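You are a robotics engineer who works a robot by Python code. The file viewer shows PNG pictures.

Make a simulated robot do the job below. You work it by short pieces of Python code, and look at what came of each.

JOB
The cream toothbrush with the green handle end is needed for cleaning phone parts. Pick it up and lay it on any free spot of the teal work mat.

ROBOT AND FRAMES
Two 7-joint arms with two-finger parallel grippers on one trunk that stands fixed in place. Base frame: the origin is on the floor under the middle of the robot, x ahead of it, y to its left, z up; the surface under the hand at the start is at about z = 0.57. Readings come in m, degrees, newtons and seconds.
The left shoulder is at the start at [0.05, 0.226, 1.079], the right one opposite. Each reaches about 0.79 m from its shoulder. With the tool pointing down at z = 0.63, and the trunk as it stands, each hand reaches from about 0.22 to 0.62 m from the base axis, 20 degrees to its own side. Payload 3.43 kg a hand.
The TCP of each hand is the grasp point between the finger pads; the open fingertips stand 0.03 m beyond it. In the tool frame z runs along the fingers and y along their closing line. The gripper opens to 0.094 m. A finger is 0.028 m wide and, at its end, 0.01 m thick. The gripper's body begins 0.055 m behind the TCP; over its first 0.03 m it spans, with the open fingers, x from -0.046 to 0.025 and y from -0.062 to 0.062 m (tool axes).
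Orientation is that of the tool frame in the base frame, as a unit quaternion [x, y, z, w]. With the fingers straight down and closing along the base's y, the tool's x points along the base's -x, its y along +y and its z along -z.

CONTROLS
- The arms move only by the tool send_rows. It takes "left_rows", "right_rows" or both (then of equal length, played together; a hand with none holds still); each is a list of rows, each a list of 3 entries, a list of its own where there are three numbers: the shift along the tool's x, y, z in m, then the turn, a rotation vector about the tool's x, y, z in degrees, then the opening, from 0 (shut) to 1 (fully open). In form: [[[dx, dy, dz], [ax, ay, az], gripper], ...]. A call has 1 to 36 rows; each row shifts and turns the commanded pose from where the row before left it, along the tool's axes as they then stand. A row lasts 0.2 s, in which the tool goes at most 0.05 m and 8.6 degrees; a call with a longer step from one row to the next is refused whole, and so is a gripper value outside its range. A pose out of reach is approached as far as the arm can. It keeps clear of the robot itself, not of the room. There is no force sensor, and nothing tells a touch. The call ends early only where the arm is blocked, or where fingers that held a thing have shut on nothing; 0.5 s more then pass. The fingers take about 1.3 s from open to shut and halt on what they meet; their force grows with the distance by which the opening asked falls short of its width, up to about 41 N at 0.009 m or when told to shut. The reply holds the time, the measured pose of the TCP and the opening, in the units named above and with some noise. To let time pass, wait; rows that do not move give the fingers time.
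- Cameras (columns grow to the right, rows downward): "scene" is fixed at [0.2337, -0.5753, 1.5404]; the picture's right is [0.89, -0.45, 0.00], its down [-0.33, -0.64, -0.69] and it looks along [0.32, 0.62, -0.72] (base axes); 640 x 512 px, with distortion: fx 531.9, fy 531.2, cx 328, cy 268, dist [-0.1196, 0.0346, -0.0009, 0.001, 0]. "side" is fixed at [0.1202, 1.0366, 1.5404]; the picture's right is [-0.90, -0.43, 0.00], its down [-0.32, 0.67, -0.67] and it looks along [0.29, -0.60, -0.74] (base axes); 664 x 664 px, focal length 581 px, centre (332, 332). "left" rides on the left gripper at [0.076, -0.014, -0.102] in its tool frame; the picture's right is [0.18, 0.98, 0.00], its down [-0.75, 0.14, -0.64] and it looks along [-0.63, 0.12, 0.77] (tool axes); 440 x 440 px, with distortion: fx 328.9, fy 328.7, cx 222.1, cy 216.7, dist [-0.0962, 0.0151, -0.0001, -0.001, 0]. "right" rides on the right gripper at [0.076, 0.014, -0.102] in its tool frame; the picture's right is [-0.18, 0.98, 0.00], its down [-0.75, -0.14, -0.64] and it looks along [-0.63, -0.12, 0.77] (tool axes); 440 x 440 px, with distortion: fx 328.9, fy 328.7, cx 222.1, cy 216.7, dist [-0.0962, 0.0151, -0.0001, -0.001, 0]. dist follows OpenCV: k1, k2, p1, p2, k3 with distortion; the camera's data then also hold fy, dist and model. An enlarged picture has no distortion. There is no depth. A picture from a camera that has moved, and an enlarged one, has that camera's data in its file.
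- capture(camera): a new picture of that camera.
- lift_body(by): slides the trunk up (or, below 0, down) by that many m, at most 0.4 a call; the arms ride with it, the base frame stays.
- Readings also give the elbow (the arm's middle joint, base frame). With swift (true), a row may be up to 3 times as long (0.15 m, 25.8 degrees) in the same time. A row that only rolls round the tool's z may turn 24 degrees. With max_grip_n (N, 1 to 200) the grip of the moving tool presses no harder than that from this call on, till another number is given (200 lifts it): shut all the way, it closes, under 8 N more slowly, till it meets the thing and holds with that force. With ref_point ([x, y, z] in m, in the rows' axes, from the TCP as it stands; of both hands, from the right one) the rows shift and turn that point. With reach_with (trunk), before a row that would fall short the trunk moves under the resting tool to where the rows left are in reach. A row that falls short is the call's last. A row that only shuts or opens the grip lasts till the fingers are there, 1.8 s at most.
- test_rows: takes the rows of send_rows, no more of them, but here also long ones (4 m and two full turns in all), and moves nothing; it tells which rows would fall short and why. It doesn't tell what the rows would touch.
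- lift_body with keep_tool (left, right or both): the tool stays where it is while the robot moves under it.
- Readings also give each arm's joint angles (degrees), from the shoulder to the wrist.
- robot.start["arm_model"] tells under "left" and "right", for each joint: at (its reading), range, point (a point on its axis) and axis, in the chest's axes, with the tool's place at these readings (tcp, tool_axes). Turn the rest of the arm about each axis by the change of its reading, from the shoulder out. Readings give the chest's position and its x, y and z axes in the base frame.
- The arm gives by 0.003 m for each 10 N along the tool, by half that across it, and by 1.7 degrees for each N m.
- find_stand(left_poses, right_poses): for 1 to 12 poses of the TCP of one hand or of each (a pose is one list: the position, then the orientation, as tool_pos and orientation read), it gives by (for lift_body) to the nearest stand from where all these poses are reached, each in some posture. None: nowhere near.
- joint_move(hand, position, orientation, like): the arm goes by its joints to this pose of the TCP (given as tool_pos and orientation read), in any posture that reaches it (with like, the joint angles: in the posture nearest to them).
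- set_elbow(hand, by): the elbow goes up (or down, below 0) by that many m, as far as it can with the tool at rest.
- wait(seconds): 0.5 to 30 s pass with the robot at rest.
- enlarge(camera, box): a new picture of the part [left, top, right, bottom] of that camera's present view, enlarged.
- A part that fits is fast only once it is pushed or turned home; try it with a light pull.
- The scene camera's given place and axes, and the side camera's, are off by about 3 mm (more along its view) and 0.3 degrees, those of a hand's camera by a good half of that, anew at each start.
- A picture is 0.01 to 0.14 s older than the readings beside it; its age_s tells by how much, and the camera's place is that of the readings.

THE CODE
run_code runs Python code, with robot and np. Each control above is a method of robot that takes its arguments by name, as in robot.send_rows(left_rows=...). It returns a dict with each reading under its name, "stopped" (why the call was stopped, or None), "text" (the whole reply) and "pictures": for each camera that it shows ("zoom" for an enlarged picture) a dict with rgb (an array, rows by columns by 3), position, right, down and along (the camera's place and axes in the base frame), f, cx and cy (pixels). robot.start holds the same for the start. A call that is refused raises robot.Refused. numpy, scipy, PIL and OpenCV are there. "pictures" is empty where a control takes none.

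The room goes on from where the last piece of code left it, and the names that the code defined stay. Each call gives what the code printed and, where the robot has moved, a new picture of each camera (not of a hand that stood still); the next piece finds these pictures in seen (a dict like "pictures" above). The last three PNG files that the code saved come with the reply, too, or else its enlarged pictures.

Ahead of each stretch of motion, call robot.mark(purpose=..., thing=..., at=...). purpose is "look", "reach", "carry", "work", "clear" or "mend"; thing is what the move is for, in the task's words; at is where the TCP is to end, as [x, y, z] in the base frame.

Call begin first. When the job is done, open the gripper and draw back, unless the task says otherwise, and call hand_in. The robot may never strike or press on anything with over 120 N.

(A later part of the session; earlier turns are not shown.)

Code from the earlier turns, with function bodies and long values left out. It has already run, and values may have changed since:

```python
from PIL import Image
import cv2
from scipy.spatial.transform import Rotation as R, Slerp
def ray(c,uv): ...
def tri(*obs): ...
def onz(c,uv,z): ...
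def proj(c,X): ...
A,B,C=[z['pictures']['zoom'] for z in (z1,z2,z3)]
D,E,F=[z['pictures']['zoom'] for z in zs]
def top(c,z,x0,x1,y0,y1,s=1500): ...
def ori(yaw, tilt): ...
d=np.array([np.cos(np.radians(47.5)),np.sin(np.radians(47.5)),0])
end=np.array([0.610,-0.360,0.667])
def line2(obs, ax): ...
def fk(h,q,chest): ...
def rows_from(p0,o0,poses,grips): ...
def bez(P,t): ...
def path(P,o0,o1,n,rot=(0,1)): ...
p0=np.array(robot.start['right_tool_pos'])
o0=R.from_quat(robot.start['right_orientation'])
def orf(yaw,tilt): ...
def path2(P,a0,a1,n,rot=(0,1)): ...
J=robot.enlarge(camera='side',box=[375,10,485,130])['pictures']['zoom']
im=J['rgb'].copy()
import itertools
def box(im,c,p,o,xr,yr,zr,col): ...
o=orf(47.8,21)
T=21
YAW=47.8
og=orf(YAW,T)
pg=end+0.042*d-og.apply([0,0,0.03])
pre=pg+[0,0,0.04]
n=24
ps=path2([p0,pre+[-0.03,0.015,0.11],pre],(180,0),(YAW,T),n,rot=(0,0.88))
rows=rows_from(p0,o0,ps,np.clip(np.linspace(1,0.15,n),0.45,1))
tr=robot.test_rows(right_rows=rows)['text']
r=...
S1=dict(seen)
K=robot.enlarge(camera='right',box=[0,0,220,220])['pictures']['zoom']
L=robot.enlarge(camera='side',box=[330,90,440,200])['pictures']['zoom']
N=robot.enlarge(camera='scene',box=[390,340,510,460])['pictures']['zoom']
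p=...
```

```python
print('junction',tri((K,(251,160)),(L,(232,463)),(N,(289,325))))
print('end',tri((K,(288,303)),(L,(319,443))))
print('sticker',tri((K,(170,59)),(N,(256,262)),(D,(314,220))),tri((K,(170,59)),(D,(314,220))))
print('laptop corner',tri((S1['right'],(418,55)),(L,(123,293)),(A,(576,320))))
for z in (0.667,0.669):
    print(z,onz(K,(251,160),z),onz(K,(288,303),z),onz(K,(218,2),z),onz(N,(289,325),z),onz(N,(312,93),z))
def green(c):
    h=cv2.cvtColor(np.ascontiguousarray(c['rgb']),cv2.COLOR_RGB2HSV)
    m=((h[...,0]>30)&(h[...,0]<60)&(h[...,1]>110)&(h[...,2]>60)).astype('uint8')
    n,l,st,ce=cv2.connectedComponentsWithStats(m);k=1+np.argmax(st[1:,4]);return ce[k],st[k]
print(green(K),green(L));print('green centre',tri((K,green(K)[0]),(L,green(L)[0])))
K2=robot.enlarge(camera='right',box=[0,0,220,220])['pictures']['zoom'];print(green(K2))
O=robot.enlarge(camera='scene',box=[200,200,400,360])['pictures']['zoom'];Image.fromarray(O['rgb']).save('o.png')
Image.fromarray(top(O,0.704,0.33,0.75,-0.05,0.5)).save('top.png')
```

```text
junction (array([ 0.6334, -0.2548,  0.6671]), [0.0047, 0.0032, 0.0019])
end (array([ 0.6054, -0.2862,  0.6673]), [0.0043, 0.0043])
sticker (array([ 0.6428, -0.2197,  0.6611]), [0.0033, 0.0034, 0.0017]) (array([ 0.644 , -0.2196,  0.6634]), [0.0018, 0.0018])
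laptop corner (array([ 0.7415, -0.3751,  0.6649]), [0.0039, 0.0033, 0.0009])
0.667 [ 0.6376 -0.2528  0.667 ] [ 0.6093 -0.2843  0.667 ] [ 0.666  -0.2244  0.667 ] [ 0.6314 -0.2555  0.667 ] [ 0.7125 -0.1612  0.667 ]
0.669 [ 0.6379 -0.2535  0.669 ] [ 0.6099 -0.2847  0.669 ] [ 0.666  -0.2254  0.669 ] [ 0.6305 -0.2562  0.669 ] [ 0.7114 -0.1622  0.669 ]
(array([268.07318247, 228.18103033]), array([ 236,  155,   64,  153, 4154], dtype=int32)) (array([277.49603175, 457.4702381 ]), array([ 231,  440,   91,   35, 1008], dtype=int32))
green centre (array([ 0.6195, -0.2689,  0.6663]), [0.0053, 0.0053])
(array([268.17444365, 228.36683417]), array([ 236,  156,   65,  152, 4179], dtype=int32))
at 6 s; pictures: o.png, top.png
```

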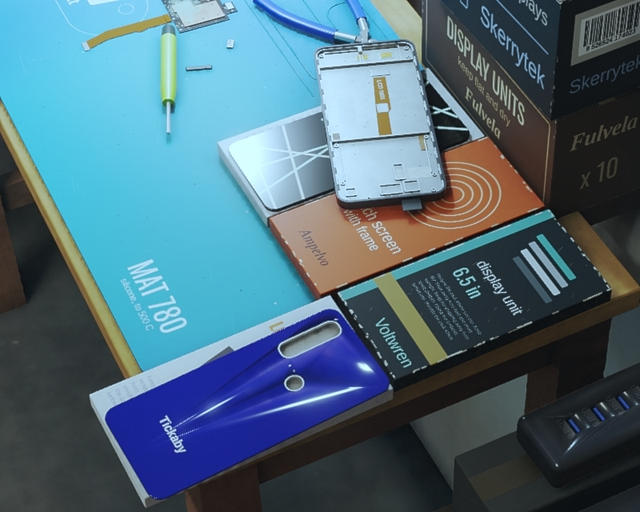

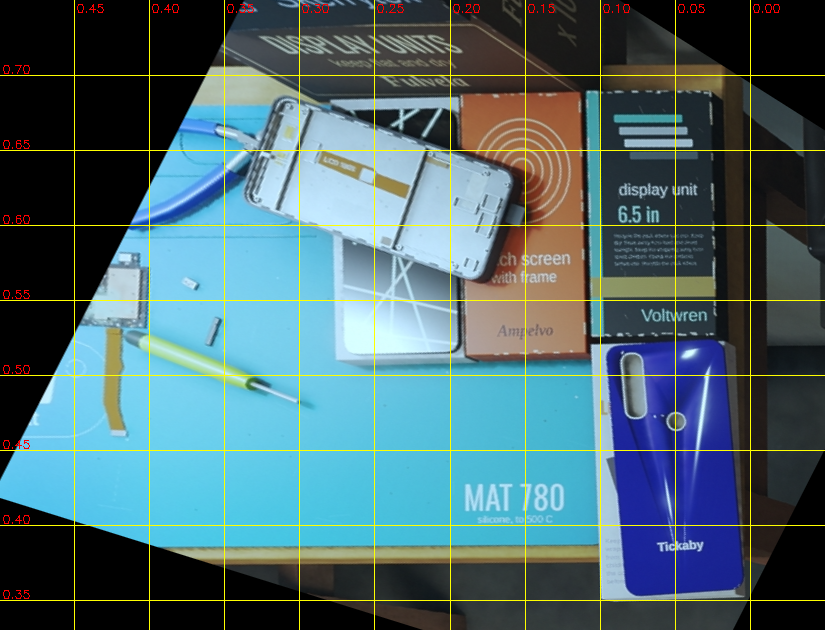

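```python
p1=np.array(r['right_tool_pos']);o1=R.from_quat(r['right_orientation'])
Q=robot.enlarge(camera='right',box=[120,70,320,270])['pictures']['zoom']
def up(c,k):
    c2=dict(c);c2['rgb']=cv2.resize(c['rgb'],None,fx=k,fy=k,interpolation=cv2.INTER_CUBIC);c2['f']=c['f']*k;c2['cx']=(c['cx']+.5)*k-.5;c2['cy']=(c['cy']+.5)*k-.5
    if 'fy' in c:c2['fy']=c['fy']*k
    return c2
def crop(c,b):
    c2=dict(c);c2['rgb']=np.ascontiguousarray(c['rgb'][b[1]:b[3],b[0]:b[2]]);c2['cx']=c['cx']-b[0];c2['cy']=c['cy']-b[1];return c2
def fingers(c,p,o,w):
    im=c['rgb'].copy()
    for sg in (1,-1): box(im,c,p,o,(-0.014,0.014),(sg*w/2,sg*(w/2+0.01)),(0.0,0.03),(255,0,0))
    return im
Q2=up(Q,2);L2=up(crop(L,[200,180,440,500]),3)
Image.fromarray(fingers(Q2,p1,o1,0.0419)).save('q.png');Image.fromarray(fingers(L2,p1,o1,0.0419)).save('l.png')
print(o1.inv().apply(Q['position']-p1))
```

```text
[ 0.07858673  0.01381235 -0.10377222]
at 6 s; pictures: q.png, l.png
```

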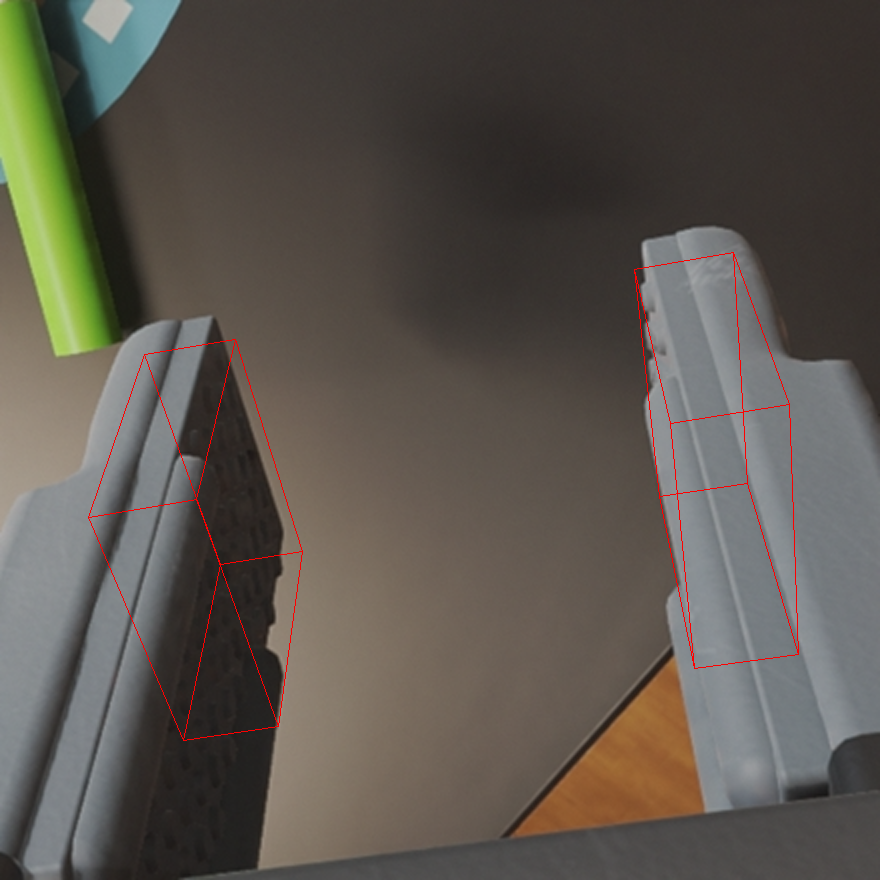

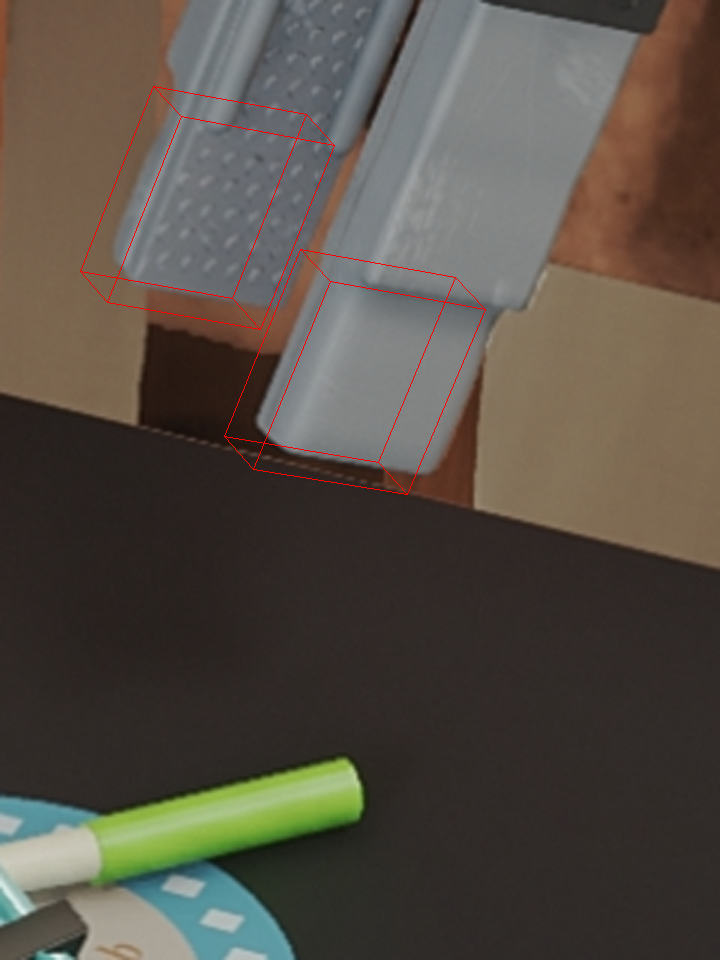

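```python
def avgcam(name,n=8):
    cs=[robot.capture(camera=name) for _ in range(n)]
    c=dict(cs[-1]['pictures'][name])
    for k in ('position','right','down','along'): c[k]=np.mean([x['pictures'][name][k] for x in cs],0)
    return c,cs
cr,cs=avgcam('right');print(cs[0].keys());print(np.array([x['pictures']['right']['position'] for x in cs]));print(og.inv().apply(cr['position']-pre),K['position'],Q['position'])
cl,_=avgcam('left');print(cl['position'])
pl=np.array([0.4663,0.3593,0.8929]);ol=R.from_quat([0,1,0.0005,0])
U=robot.enlarge(camera='scene',box=[180,130,286,215])['pictures']['zoom']
V=robot.enlarge(camera='side',box=[260,210,370,320])['pictures']['zoom']
Image.fromarray(fingers(U,pl,ol,0.094)).save('u.png');Image.fromarray(fingers(V,pl,ol,0.094)).save('v.png')
W=up(cl,2);Image.fromarray(fingers(W,pl,ol,0.094)).save('w.png')
```

```text
dict_keys(['stopped', 'text', 'taken', 'pictures'])
[[ 0.6671 -0.3188  0.8584]
 [ 0.6671 -0.3188  0.8584]
 [ 0.6671 -0.3188  0.8584]
 [ 0.6671 -0.3188  0.8584]
 [ 0.6671 -0.3188  0.8584]
 [ 0.6671 -0.3188  0.8584]
 [ 0.6671 -0.3188  0.8584]
 [ 0.6671 -0.3188  0.8584]]
[ 0.07934872  0.01440514 -0.10171223] [ 0.6671 -0.3188  0.8584] [ 0.6671 -0.3188  0.8584]
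[0.3901 0.3445 0.9955]
at 6 s; pictures: u.png, v.png, w.png
```

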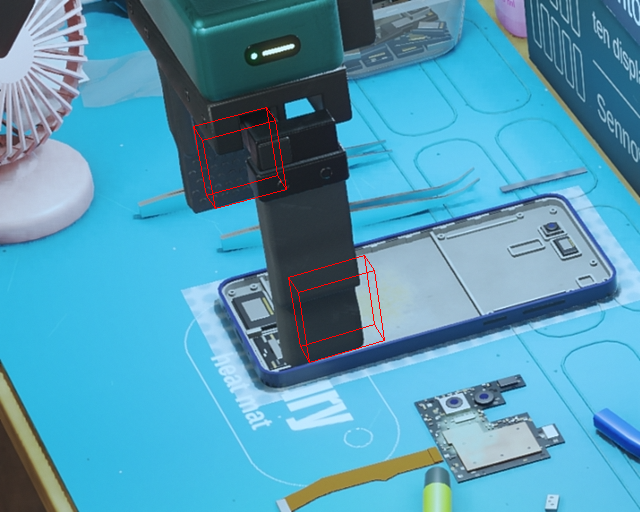

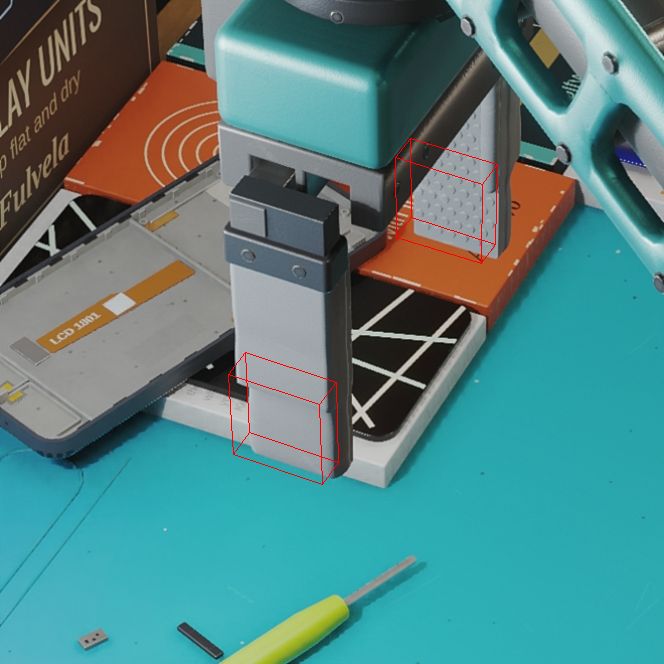

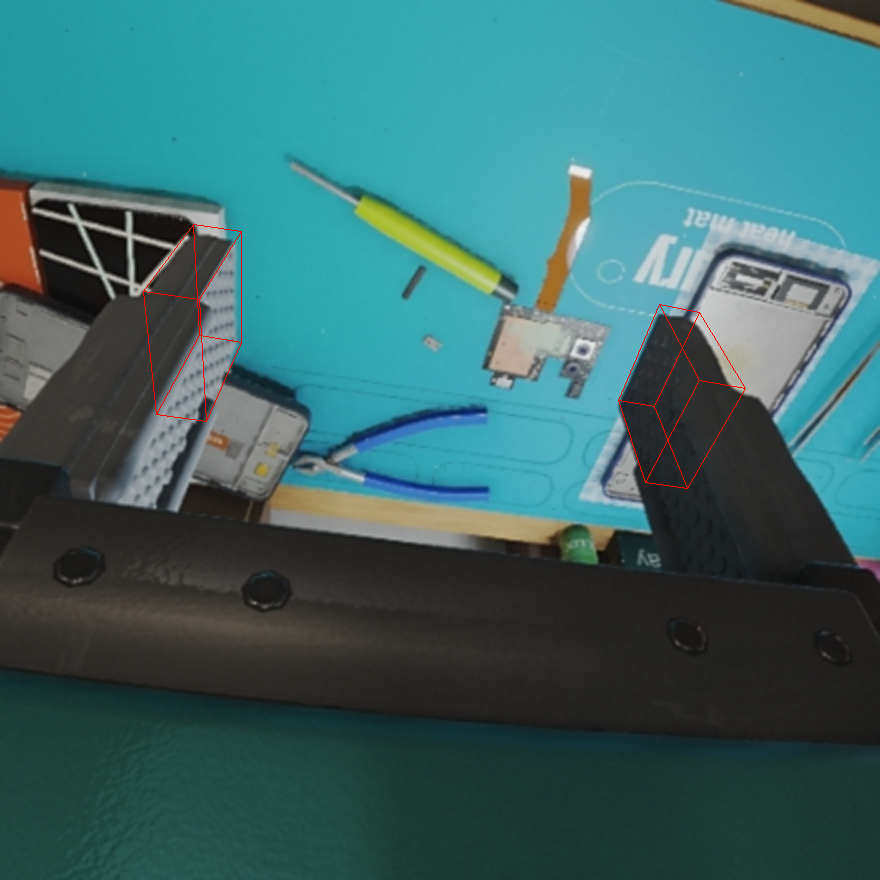

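```python
from scipy.optimize import least_squares
# observations: (camera name, picture, uv)
pts={
'old_end':[('sc',A,(312,424)),('si',B,(364,243)),('r0',D,(94,220))],
'old_j':[('sc',A,(319,327)),('si',B,(278,262))],
'old_tip':[('sc',A,(336,80)),('r0',D,(332,322))],
'sticker':[('sc',A,(172,135)),('r0',D,(314,220)),('r1',K,(170,59))],
'lap_far':[('sc',A,(576,320)),('si',B,(123,172)),('r1',S1['right'],(418,55))],
'lap_near':[('sc',F,(226,475)),('si',B,(528,272)),('r0',D,(4,113))],
'j':[('r1',K,(251,159)),('si',L,(232,463)),('sc',N,(289,325))],
'e':[('r1',K,(288,305)),('si',L,(319,443))],
'gc':[('r1',K,(269,230)),('si',L,(276,453))],
'flex':[('sc',C,(211,140)),('si',E,(181,514)),('l',W,(580,172))],
'driver':[('sc',O,(168,133)),('si',V,(414,559)),('l',W,(292,164))],
'chip':[('sc',U,(552,501)),('si',V,(92,637)),('l',W,(432,343))],
'M':[('sc',C,(254,313)),('si',E,(432,264))],
}
Rl=ol;hand={'r0':(p0,o0),'r1':((p1+pre)/2,o1),'l':(pl,ol)}
def kp(h,q): return hand[h][0]+hand[h][1].apply(q)
# fingertip observations: hand, tool point, camera, picture, pixel
known=[('r1',[0,0,0.03],'si',L2,proj(L2,p1+o1.apply([0,0,0.03]))+[26,-20]),
('r0',[0,0.052,0.03],'si',J,proj(J,kp('r0',[0,0.052,0.03]))+[7,-3]),
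('l',[0,0,0.03],'si',V,proj(V,kp('l',[0,0,0.03]))+[17,-3]),
('l',[0,0,0.03],'sc',U,proj(U,kp('l',[0,0,0.03]))+[-21,6]),
('l',[0.014,0,0.03],'l',W,proj(W,kp('l',[0.014,0,0.03]))+[-3,6]),
('r1',[0.014,0,0.03],'r1',Q2,np.array([429,279]))]
names=list(pts);X0=np.array([tri(*[(c,uv) for _,c,uv in pts[k]])[0] for k in names])
def corr(cn,c,x):
    if cn=='sc':t,w=x[0:3],x[3:6]
    elif cn=='si':t,w=x[6:9],x[9:12]
    elif cn=='l':t,w=x[12:15],x[15:18]
    else:
        oo=hand[cn][1];w=oo.apply(x[21:24])+(x[30:33] if cn=='r0' else x[33:36])
        t=hand[cn][0]+dh(cn,x)+oo.apply(np.array([0.076,0.0145,-0.1025])+x[18:21])-c['position']
    c2=dict(c);Rw=R.from_rotvec(w);c2['position']=c['position']+t
    for k in ('right','down','along'):c2[k]=Rw.apply(c[k])
    return c2
def dh(h,x): return {'r0':x[24:27],'r1':x[27:30],'l':np.zeros(3)}[h]
sig=np.r_[[.003]*3,[.004]*3,[.003]*3,[.004]*3,[.0015]*3,[.0025]*3,[.0015]*3,[.0025]*3,[.001]*6,[.002]*6]
def res(x):
    X=x[36:].reshape(-1,3);out=[x[:36]/sig]
    def e(cn,c,P,uv):
        dist=np.linalg.norm(P-c['position']);return (proj(corr(cn,c,x),P)-uv)/max(1.0,0.0005*c['f']/dist)
    for k,P in zip(names,X):
        for cn,c,uv in pts[k]: out.append(e(cn,c,P,uv))
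    for h,q,cn,c,uv in known: out.append(e(cn,c,kp(h,q)+dh(h,x),uv))
    return np.concatenate(out)
sol=least_squares(res,np.r_[np.zeros(36),X0.ravel()],x_scale=0.001,loss='soft_l1')
xs=sol.x;cov=np.sqrt(np.diag(np.linalg.inv(sol.jac.T@sol.jac)))
print(sol.cost,(xs[:36]*1000).round(1).reshape(-1,6))
for k,P,s_ in zip(names,xs[36:].reshape(-1,3),cov[36:].reshape(-1,3)):print(k,P.round(4),s_.round(4))
XX=dict(zip(names,xs[36:].reshape(-1,3)))
print('diam',30/K['f']*((XX['gc']-K['position'])@K['along']))
```

```text
16.74045168010312 [[ 0.5  0.8 -1.4  1.7  0.1 -8.2]
 [ 0.8  2.9 -0.   2.3 -5.8 -2.1]
 [-1.5  0.3  0.1 -0.2  0.2 -0.1]
 [-2.  -1.4  2.6  0.5  0.1 -1.2]
 [ 0.3  0.3 -0.5  0.3 -0.5  0.4]
 [ 0.5  1.  -0.6 -0.4  0.9  2.1]]
old_end [ 0.6133 -0.3605  0.6646] [0.0011 0.0011 0.0013]
old_j [ 0.6427 -0.3282  0.6645] [0.001  0.0011 0.0012]
old_tip [ 0.7249 -0.2361  0.6656] [0.0013 0.001  0.0018]
sticker [ 0.6423 -0.222   0.6608] [0.0009 0.0009 0.0014]
lap_far [ 0.7434 -0.3765  0.6616] [0.0012 0.0013 0.0016]
lap_near [ 0.5375 -0.3788  0.6584] [0.0011 0.0013 0.0014]
j [ 0.6351 -0.2562  0.6653] [0.0009 0.0009 0.0011]
e [ 0.6062 -0.288   0.6652] [0.0009 0.001  0.0011]
gc [ 0.6212 -0.2713  0.6655] [0.0011 0.001  0.0011]
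flex [0.47   0.421  0.7041] [0.0006 0.0006 0.001 ]
driver [0.4886 0.2969 0.7079] [0.0006 0.0006 0.0008]
chip [0.5695 0.3722 0.705 ] [0.0006 0.0006 0.0009]
M [0.4259 0.1919 0.7017] [0.0007 0.0009 0.0009]
diam 0.009355732720394569
at 6 s; pictures: none, as the robot has not moved
```

```python
T2=15;YAW=47.7
d=np.array([np.cos(np.radians(YAW)),np.sin(np.radians(YAW)),0])
og2=orf(YAW,T2);pg2=XX['e']+0.038*d-og2.apply([0,0,0.03])
pg2[2]=0.660+0.03*np.cos(np.radians(T2))+0.014*np.sin(np.radians(T2))+0.002
ps=path2([pre,[pg2[0],pg2[1]-0.01,0.735],[pg2[0],pg2[1],0.735],pg2],(47.8,T),(YAW,T2),11,rot=(0,0.75))
pp=np.array([0.445,0.17,0.739])
ps2=path2([pg2,pg2+[0,0,0.15],pp+[0,-0.05,0.15],pp],(YAW,T2),(90,T2),18)
tr=robot.test_rows(right_rows=rows_from(pre,og,ps+ps2,[0.45]*29))['text'];print(tr)
print(np.array([p for p,_ in ps]).round(3))
if 'every row is in reach' in tr:
    robot.mark(purpose='reach',thing='cream toothbrush with the green handle end',at=pg2.tolist())
    r=robot.send_rows(right_rows=rows_from(pre,og,ps,[0.45]*11));print(r['text']);print(pg2,og2.as_quat())
    Q3=robot.enlarge(camera='right',box=[110,20,330,240])['pictures']['zoom']
    L3=robot.enlarge(camera='side',box=[330,100,440,210])['pictures']['zoom']
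    Image.fromarray(up(Q3,2)['rgb']).save('q.png');Image.fromarray(L3['rgb']).save('l.png')
```

```text
every row is in reach
[[ 0.631 -0.332  0.735]
 [ 0.63  -0.322  0.735]
 [ 0.629 -0.312  0.735]
 [ 0.629 -0.302  0.735]
 [ 0.628 -0.293  0.734]
 [ 0.627 -0.283  0.732]
 [ 0.627 -0.274  0.727]
 [ 0.627 -0.269  0.719]
 [ 0.627 -0.266  0.709]
 [ 0.627 -0.266  0.7  ]
 [ 0.627 -0.266  0.695]]
clock: 8.1
left_tool_pos: [0.4663, 0.3593, 0.8929]
left_orientation: [0.0, 1.0, 0.001, 0.0]
left_grip_width: 0.0939
left_joint angles: [53.4, 53.5, -35.9, 94.1, 69.1, -113.1, 26.2]
left_elbow: [0.2124, 0.4635, 0.9742]
right_tool_pos: [0.6266, -0.2633, 0.6943]
right_orientation: [0.907, 0.401, 0.119, -0.052]
right_grip_width: 0.0419
right_joint angles: [68.0, 23.9, -82.3, 34.2, -90.1, 61.1, -41.3]
right_elbow: [0.3131, -0.33, 0.9694]
right joints allow a turn about the tool's z of: [210.0, -130.0]
trunk travel left (down, up): [-0.101, 0.165]
chest position: [-0.0003, -0.0011, 1.075]
chest axes: [[1.0, 0.0, 0.0], [0.0, 1.0, 0.0001], [0.0, -0.0001, 1.0]]
[ 0.62657747 -0.26561016  0.69460124] [ 0.90678257  0.40088438  0.11938019 -0.05277743]
at 8 s; pictures: scene, right, side, q.png, l.png
```

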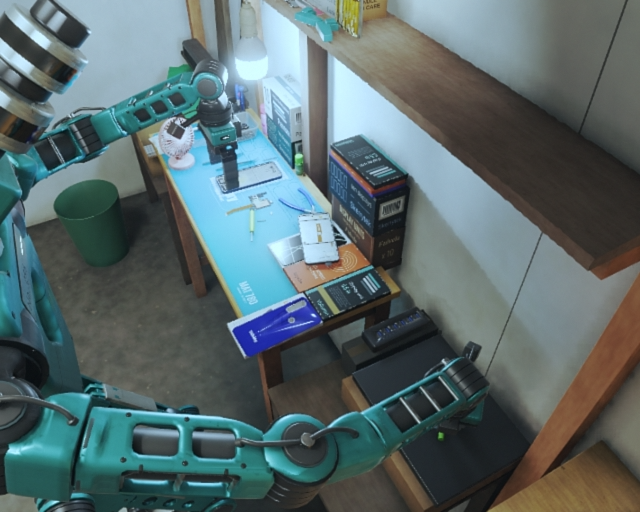

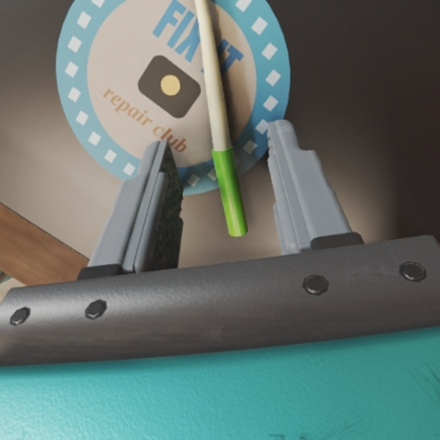

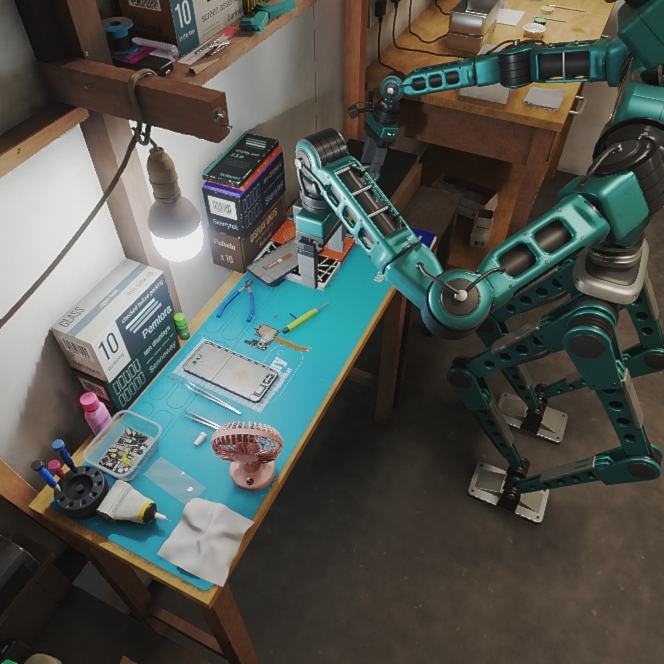

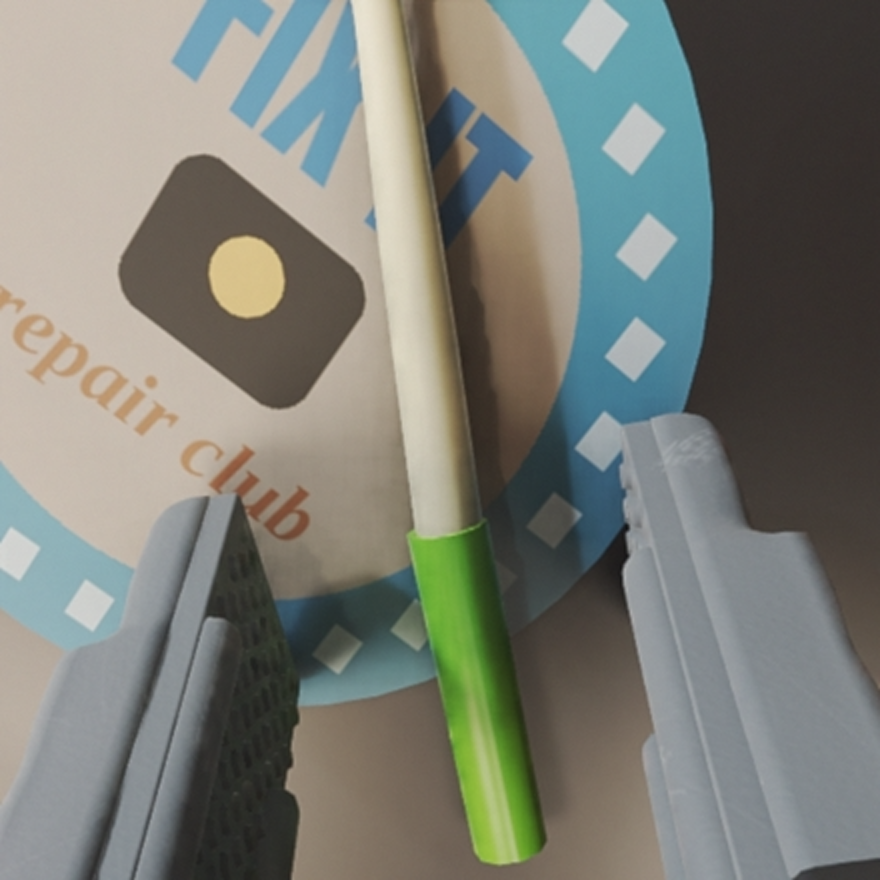

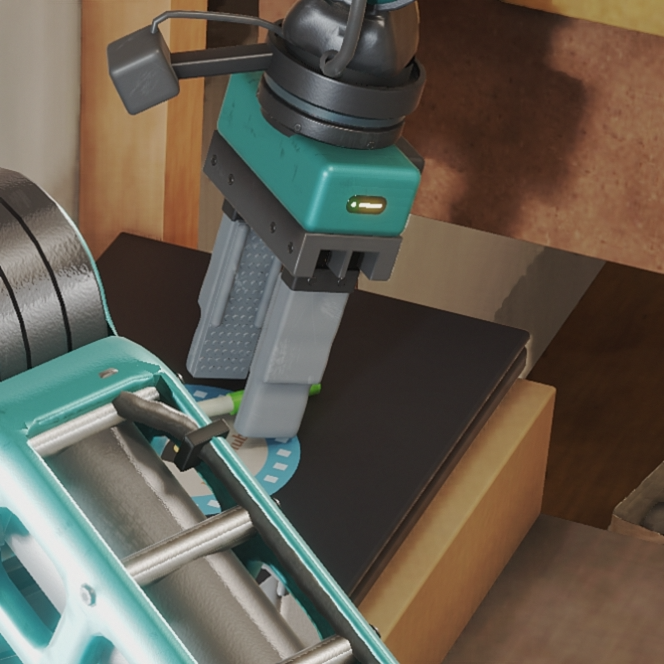

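```python
r=robot.send_rows(right_rows=[[[0,0,0],[0,0,0],0.0]],max_grip_n=22);print(r['text'])
Q4=robot.enlarge(camera='right',box=[110,20,330,240])['pictures']['zoom']
L4=robot.enlarge(camera='side',box=[330,100,440,210])['pictures']['zoom']
Image.fromarray(up(Q4,2)['rgb']).save('q.png');Image.fromarray(L4['rgb']).save('l.png')
```

```text
clock: 10.1
left_tool_pos: [0.4663, 0.3593, 0.8929]
left_orientation: [0.0, 1.0, 0.001, 0.0]
left_grip_width: 0.0939
left_joint angles: [53.4, 53.5, -35.9, 94.1, 69.1, -113.1, 26.2]
left_elbow: [0.2124, 0.4635, 0.9742]
right_tool_pos: [0.6268, -0.2634, 0.6947]
right_orientation: [0.907, 0.401, 0.119, -0.052]
right_grip_width: 0.0068
right_joint angles: [68.1, 23.9, -82.3, 34.2, -90.1, 61.1, -41.2]
right_elbow: [0.319, -0.3302, 0.9711]
right joints allow a turn about the tool's z of: [210.0, -130.0]
trunk travel left (down, up): [-0.101, 0.165]
chest position: [-0.0003, -0.0011, 1.075]
chest axes: [[1.0, 0.0, 0.0], [0.0, 1.0, 0.0], [0.0, 0.0, 1.0]]
at 10 s; pictures: scene, right, side, q.png, l.png
```

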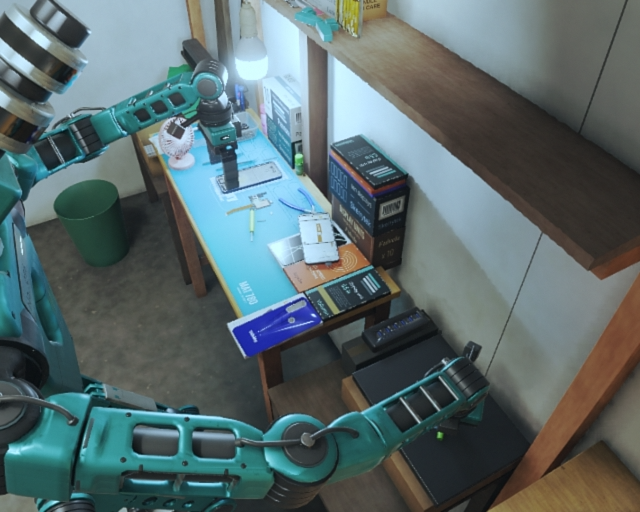

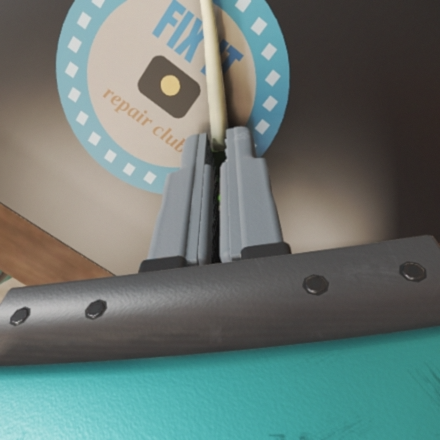

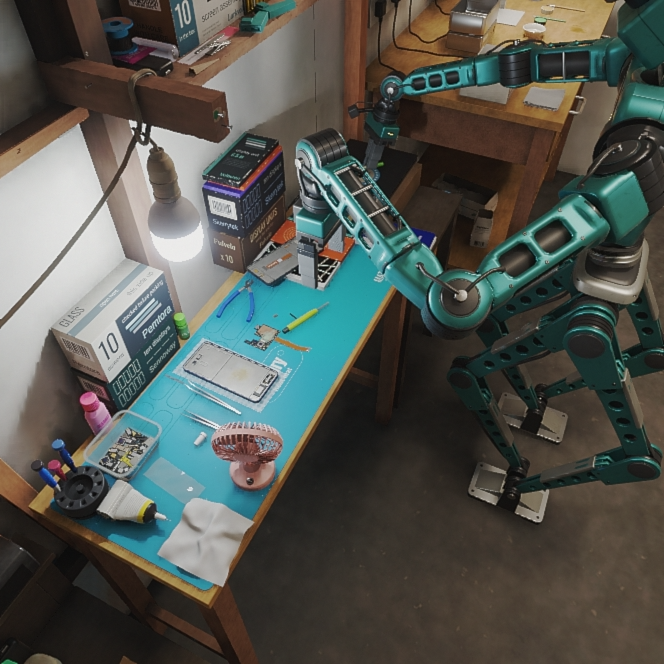

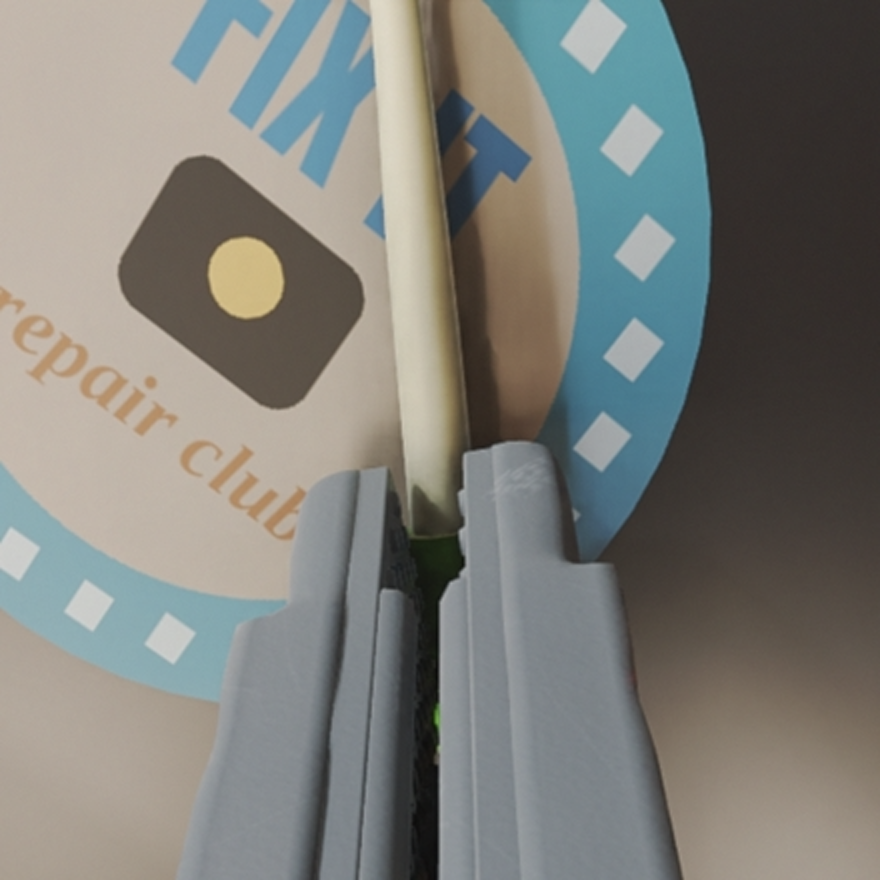

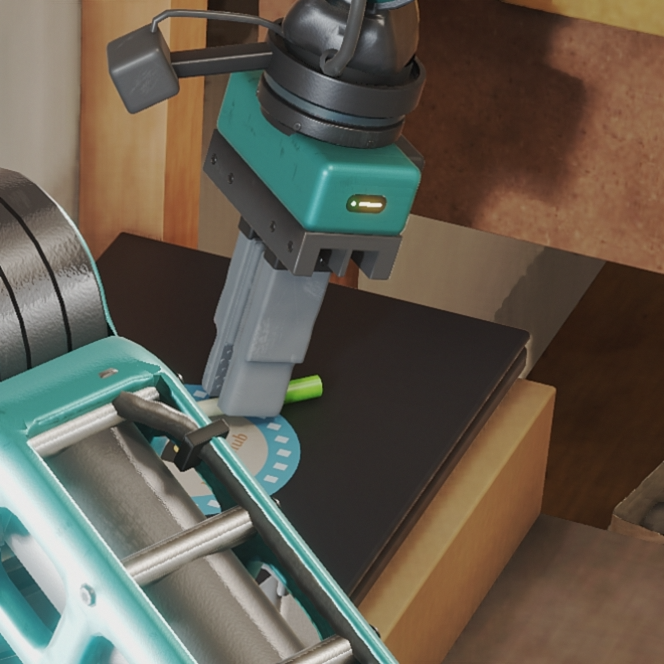

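```python
op=orf(90,T2);pp=np.array([0.445,0.163,0.738]);hov=pp+[0,0,0.025]
n=26
ps=path2([pg2,pg2+[0,0,0.17],[0.49,-0.08,0.83],[0.445,0.16,0.83],hov],(YAW,T2),(90,T2),n,rot=(0.08,0.8))
headt=og2.inv().apply(XX['e']+0.168*d-pg2)
print(np.array([np.r_[p,p+o.apply(headt)] for p,o in ps[::2]]).round(3))
rows=rows_from(pg2,og2,ps,[0]*n);print(max(np.linalg.norm(x[0]) for x in rows))
tr=robot.test_rows(right_rows=rows+rows_from(hov,op,[(pp,op)],[0]))['text'];print(tr)
hz=[(p+o.apply(headt)) for p,o in ps];ok=all(h[2]>0.755 for h in hz if -0.09<h[1]<0.25);print(ok)
if 'every row is in reach' in tr and ok:
    robot.mark(purpose='carry',thing='cream toothbrush to a free spot of the teal work mat',at=pp.tolist())
    r=robot.send_rows(right_rows=rows);print(r['text'])
    Q5=robot.enlarge(camera='right',box=[110,20,330,240])['pictures']['zoom']
    L5=robot.enlarge(camera='side',box=[290,215,410,335])['pictures']['zoom']
    N5=robot.enlarge(camera='scene',box=[190,210,340,330])['pictures']['zoom']
    Image.fromarray(up(Q5,2)['rgb']).save('q.png');Image.fromarray(L5['rgb']).save('l.png');Image.fromarray(N5['rgb']).save('n.png')
```

```text
[[ 0.627 -0.266  0.699  0.719 -0.164  0.67 ]
 [ 0.625 -0.264  0.721  0.718 -0.162  0.692]
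 [ 0.617 -0.252  0.758  0.706 -0.146  0.728]
 [ 0.597 -0.219  0.793  0.675 -0.105  0.764]
 [ 0.573 -0.176  0.813  0.639 -0.055  0.783]
 [ 0.549 -0.13   0.822  0.603 -0.003  0.793]
 [ 0.527 -0.082  0.826  0.569  0.05   0.796]
 [ 0.506 -0.033  0.825  0.535  0.102  0.796]
 [ 0.487  0.016  0.822  0.503  0.153  0.792]
 [ 0.471  0.066  0.815  0.473  0.204  0.785]
 [ 0.456  0.116  0.802  0.456  0.253  0.773]
 [ 0.448  0.15   0.785  0.448  0.288  0.756]
 [ 0.445  0.162  0.767  0.445  0.3    0.738]]
0.02649668447029905
every row is in reach
True
clock: 15.7
left_tool_pos: [0.4663, 0.3593, 0.8929]
left_orientation: [0.0, 1.0, 0.001, 0.0]
left_grip_width: 0.0939
left_joint angles: [53.4, 53.5, -35.9, 94.1, 69.1, -113.1, 26.2]
left_elbow: [0.2124, 0.4635, 0.9742]
right_tool_pos: [0.4462, 0.1633, 0.7612]
right_orientation: [0.702, 0.701, 0.093, -0.09]
right_grip_width: 0.0068
right_joint angles: [72.7, -9.6, -91.2, 60.6, -100.9, 69.0, -19.7]
right_elbow: [0.3343, -0.1559, 0.9863]
right joints allow a turn about the tool's z of: [200.0, -150.0]
trunk travel left (down, up): [-0.101, 0.165]
chest position: [-0.0003, -0.0011, 1.075]
chest axes: [[1.0, 0.0, 0.0], [0.0, 1.0, 0.0001], [0.0, -0.0001, 1.0]]
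at 16 s; pictures: scene, right, side, q.png, l.png, n.png
```

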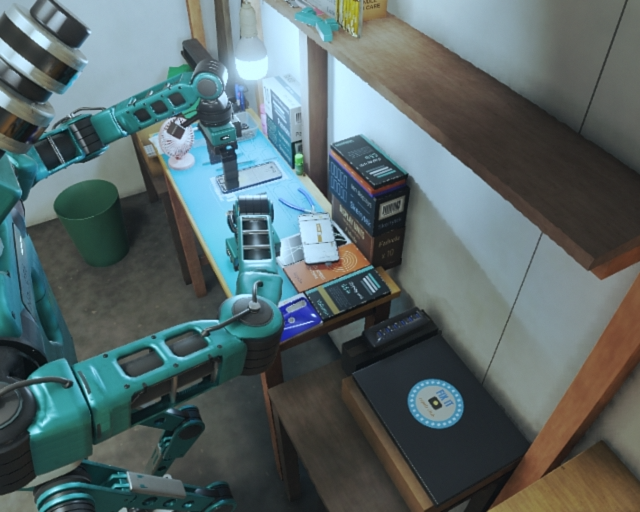

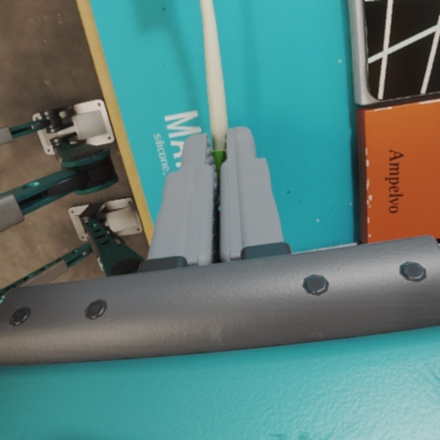

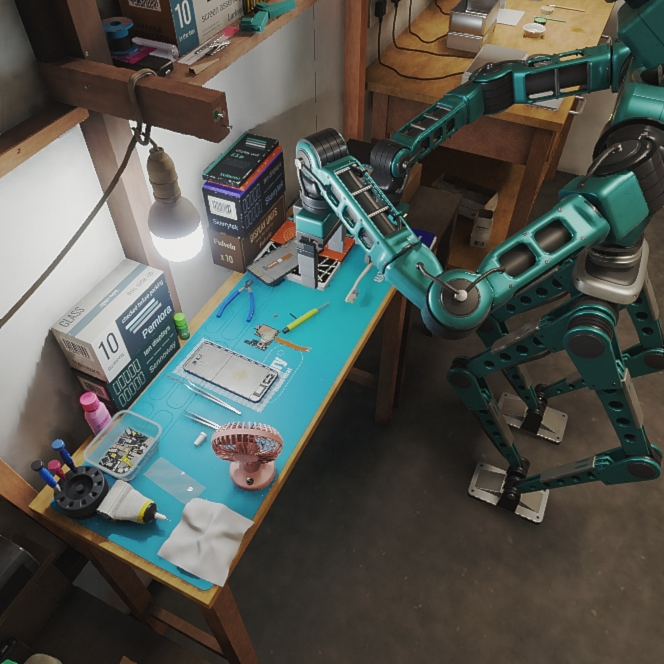

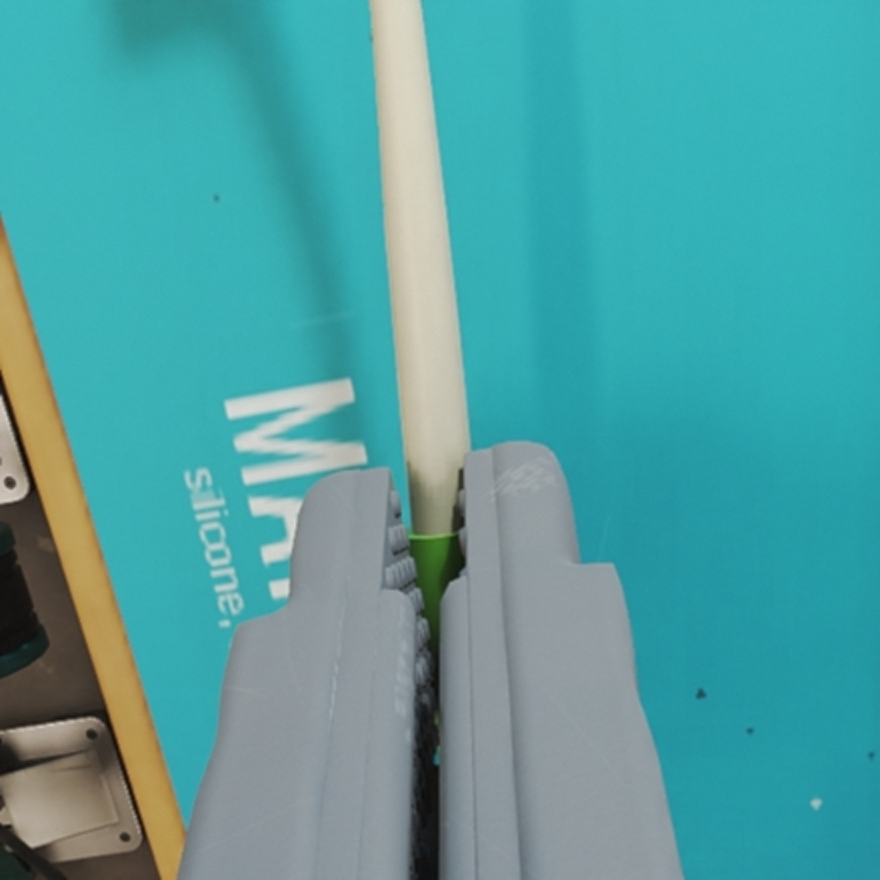

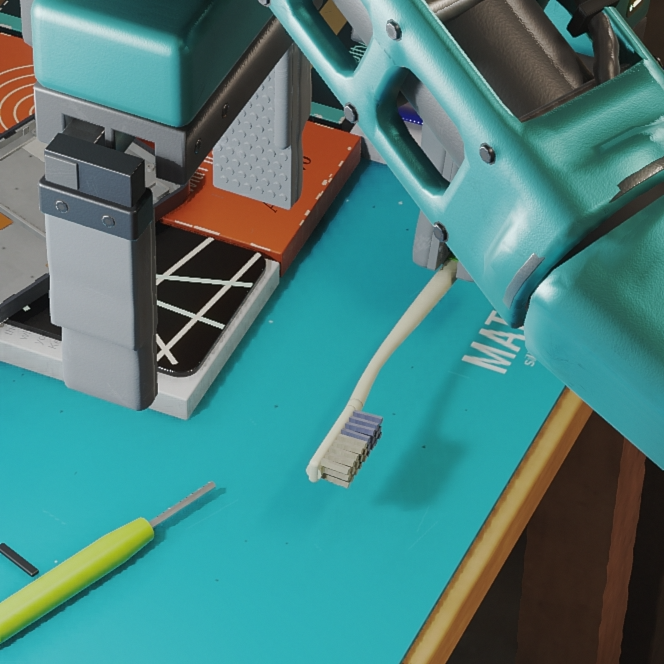

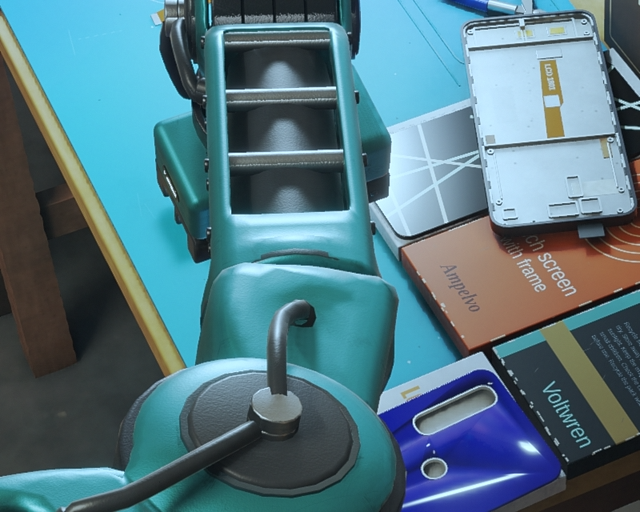

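```python
def rcam(c,p,o):
    c2=dict(c);c2['position']=np.array(p)+o.apply(np.array([0.076,0.0145,-0.1025])+xs[18:21]);Rw=R.from_rotvec(o.apply(xs[21:24]))
    for k in ('right','down','along'):c2[k]=Rw.apply(c[k])
    return c2
q5=rcam(up(Q5,2),r['right_tool_pos'],R.from_quat(r['right_orientation']));l5=corr('si',L5,xs);oc=corr('sc',O,xs)
print(tri((q5,(351,378)),(l5,(462,359)),(oc,(151,259))),tri((l5,(462,359)),(oc,(151,259))))
print(tri((q5,(224,401)),(l5,(504,374)),(oc,(127,267))),tri((l5,(504,374)),(oc,(127,267))))
q4=rcam(up(Q4,2),[0.6268,-0.2634,0.6947],og2)
print('sticker',tri((q4,(246,277)),(corr('sc',A,xs),(172,135)),(corr('r1',K,xs),(170,59))))
print('head predicted px',proj(l5,np.array(r['right_tool_pos'])+R.from_quat(r['right_orientation']).apply(headt)))
```

```text
(array([0.4342, 0.1913, 0.7025]), [0.0005, 0.0003, 0.0008]) (array([0.4339, 0.1914, 0.7027]), [0.0006, 0.0006])
(array([0.4168, 0.1916, 0.7024]), [0.0005, 0.0003, 0.0005]) (array([0.4167, 0.192 , 0.7025]), [0.0003, 0.0003])
sticker (array([ 0.6426, -0.2206,  0.6587]), [0.0011, 0.0011, 0.0006])
head predicted px [314.44773993 480.94216657]
at 16 s; pictures: none, as the robot has not moved
```

```python
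pp=np.array([0.445,0.163,0.7385])
ps=[(hov+(pp-hov)*u,op) for u in (0.2,0.5,0.75,0.92,1.0)]
r=robot.send_rows(right_rows=rows_from(hov,op,ps,[0]*5));print(r['text'])
Q6=robot.enlarge(camera='right',box=[110,20,330,240])['pictures']['zoom']
L6=robot.enlarge(camera='side',box=[290,215,410,335])['pictures']['zoom']
Image.fromarray(up(Q6,2)['rgb']).save('q.png');Image.fromarray(L6['rgb']).save('l.png')
```

```text
clock: 17.0
left_tool_pos: [0.4663, 0.3593, 0.8929]
left_orientation: [0.0, 1.0, 0.001, 0.0]
left_grip_width: 0.0939
left_joint angles: [53.4, 53.5, -35.9, 94.1, 69.1, -113.1, 26.2]
left_elbow: [0.2124, 0.4635, 0.9742]
right_tool_pos: [0.4451, 0.1645, 0.737]
right_orientation: [0.702, 0.7, 0.094, -0.091]
right_grip_width: 0.0068
right_joint angles: [70.4, -10.6, -92.5, 57.4, -101.7, 66.7, -21.6]
right_elbow: [0.3289, -0.1507, 0.9734]
right joints allow a turn about the tool's z of: [200.0, -150.0]
trunk travel left (down, up): [-0.101, 0.165]
chest position: [-0.0003, -0.0011, 1.075]
chest axes: [[1.0, 0.0, 0.0], [0.0, 1.0, 0.0], [0.0, 0.0, 1.0]]
at 17 s; pictures: scene, right, side, q.png, l.png
```

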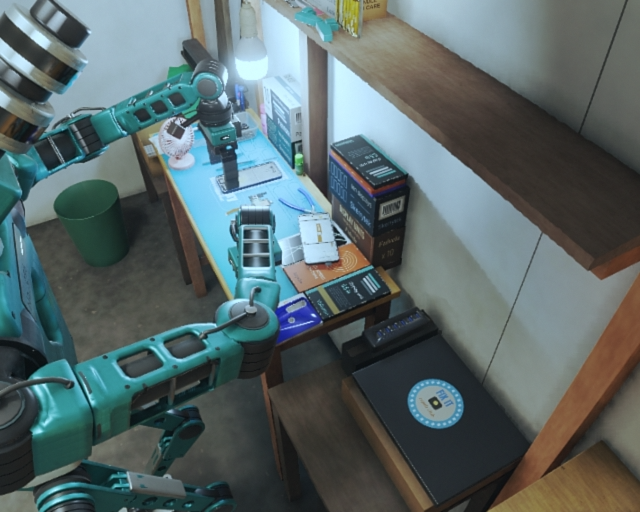

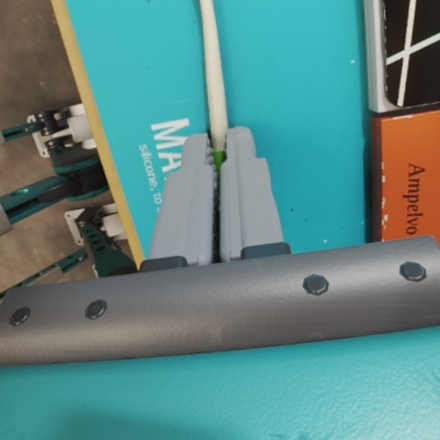

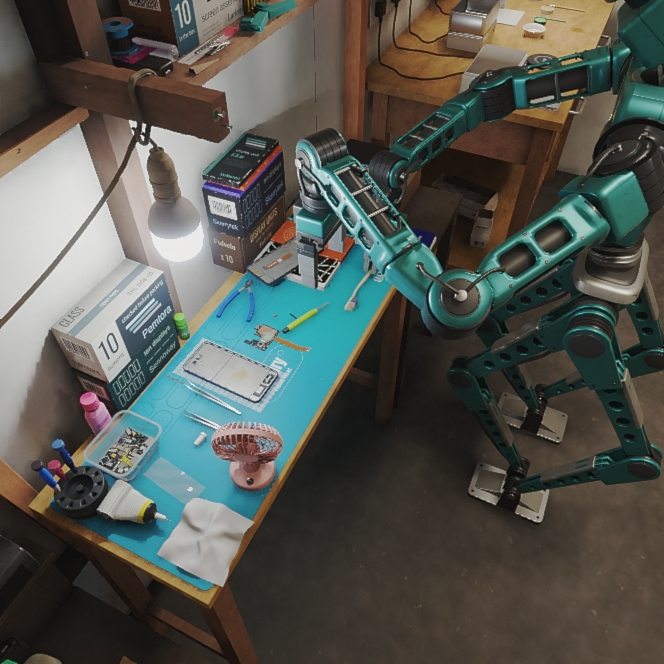

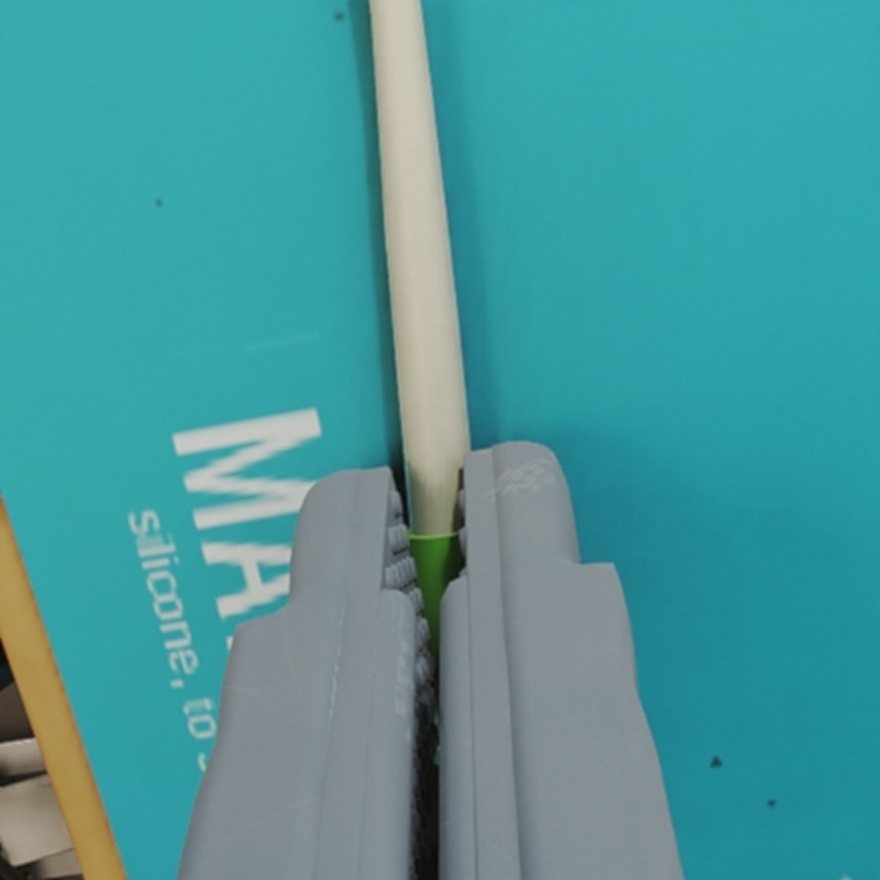

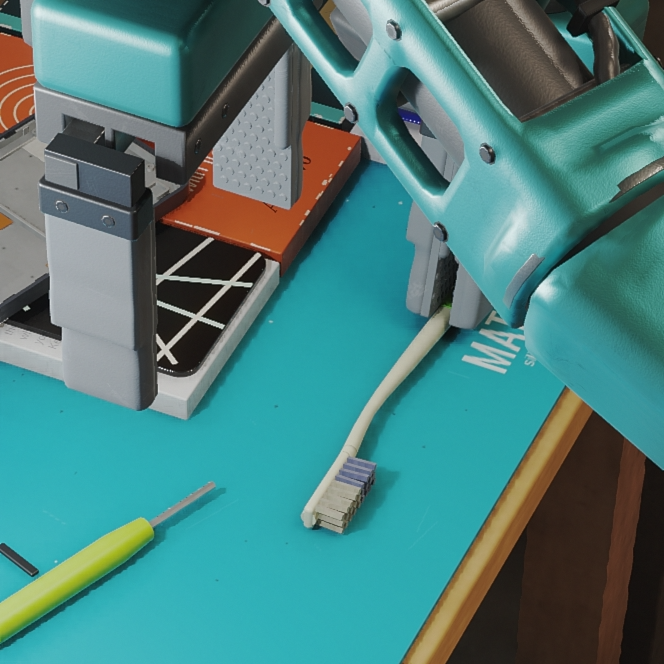

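```python
back=pp+[0,-0.07,0.13]
ps=path2([pp,pp+[0,-0.01,0.08],back],(90,T2),(90,T2),9)
rows=rows_from(pp,op,ps,[0.4,0.4,0.5,0.62,0.74,0.86,0.95,1,1])
tr=robot.test_rows(right_rows=rows)['text'];print(tr)
if 'every row is in reach' in tr:
    robot.mark(purpose='clear',thing='cream toothbrush on the teal work mat',at=back.tolist())
    r=robot.send_rows(right_rows=[[[0,0,0],[0,0,0],0.4]]+rows);print(r['text'])
    L7=robot.enlarge(camera='side',box=[290,215,410,335])['pictures']['zoom']
    W7=robot.capture(camera='left')['pictures']['left']
    Image.fromarray(L7['rgb']).save('l.png');Image.fromarray(W7['rgb']).save('w.png')
```

```text
every row is in reach
clock: 20.0
left_tool_pos: [0.4663, 0.3594, 0.8928]
left_orientation: [0.0, 1.0, 0.001, 0.0]
left_grip_width: 0.0939
left_joint angles: [53.4, 53.5, -35.9, 94.1, 69.1, -113.1, 26.2]
left_elbow: [0.2124, 0.4635, 0.9742]
right_tool_pos: [0.4462, 0.0937, 0.868]
right_orientation: [0.699, 0.703, 0.094, -0.091]
right_grip_width: 0.0941
right_joint angles: [82.7, 5.3, -84.6, 81.1, -94.2, 79.0, -15.3]
right_elbow: [0.3519, -0.2344, 1.0357]
right joints allow a turn about the tool's z of: [190.0, -150.0]
trunk travel left (down, up): [-0.101, 0.165]
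chest position: [-0.0003, -0.001, 1.075]
chest axes: [[1.0, 0.0, 0.0], [0.0, 1.0, -0.0001], [0.0, 0.0001, 1.0]]
at 20 s; pictures: scene, right, side, l.png, w.png
```

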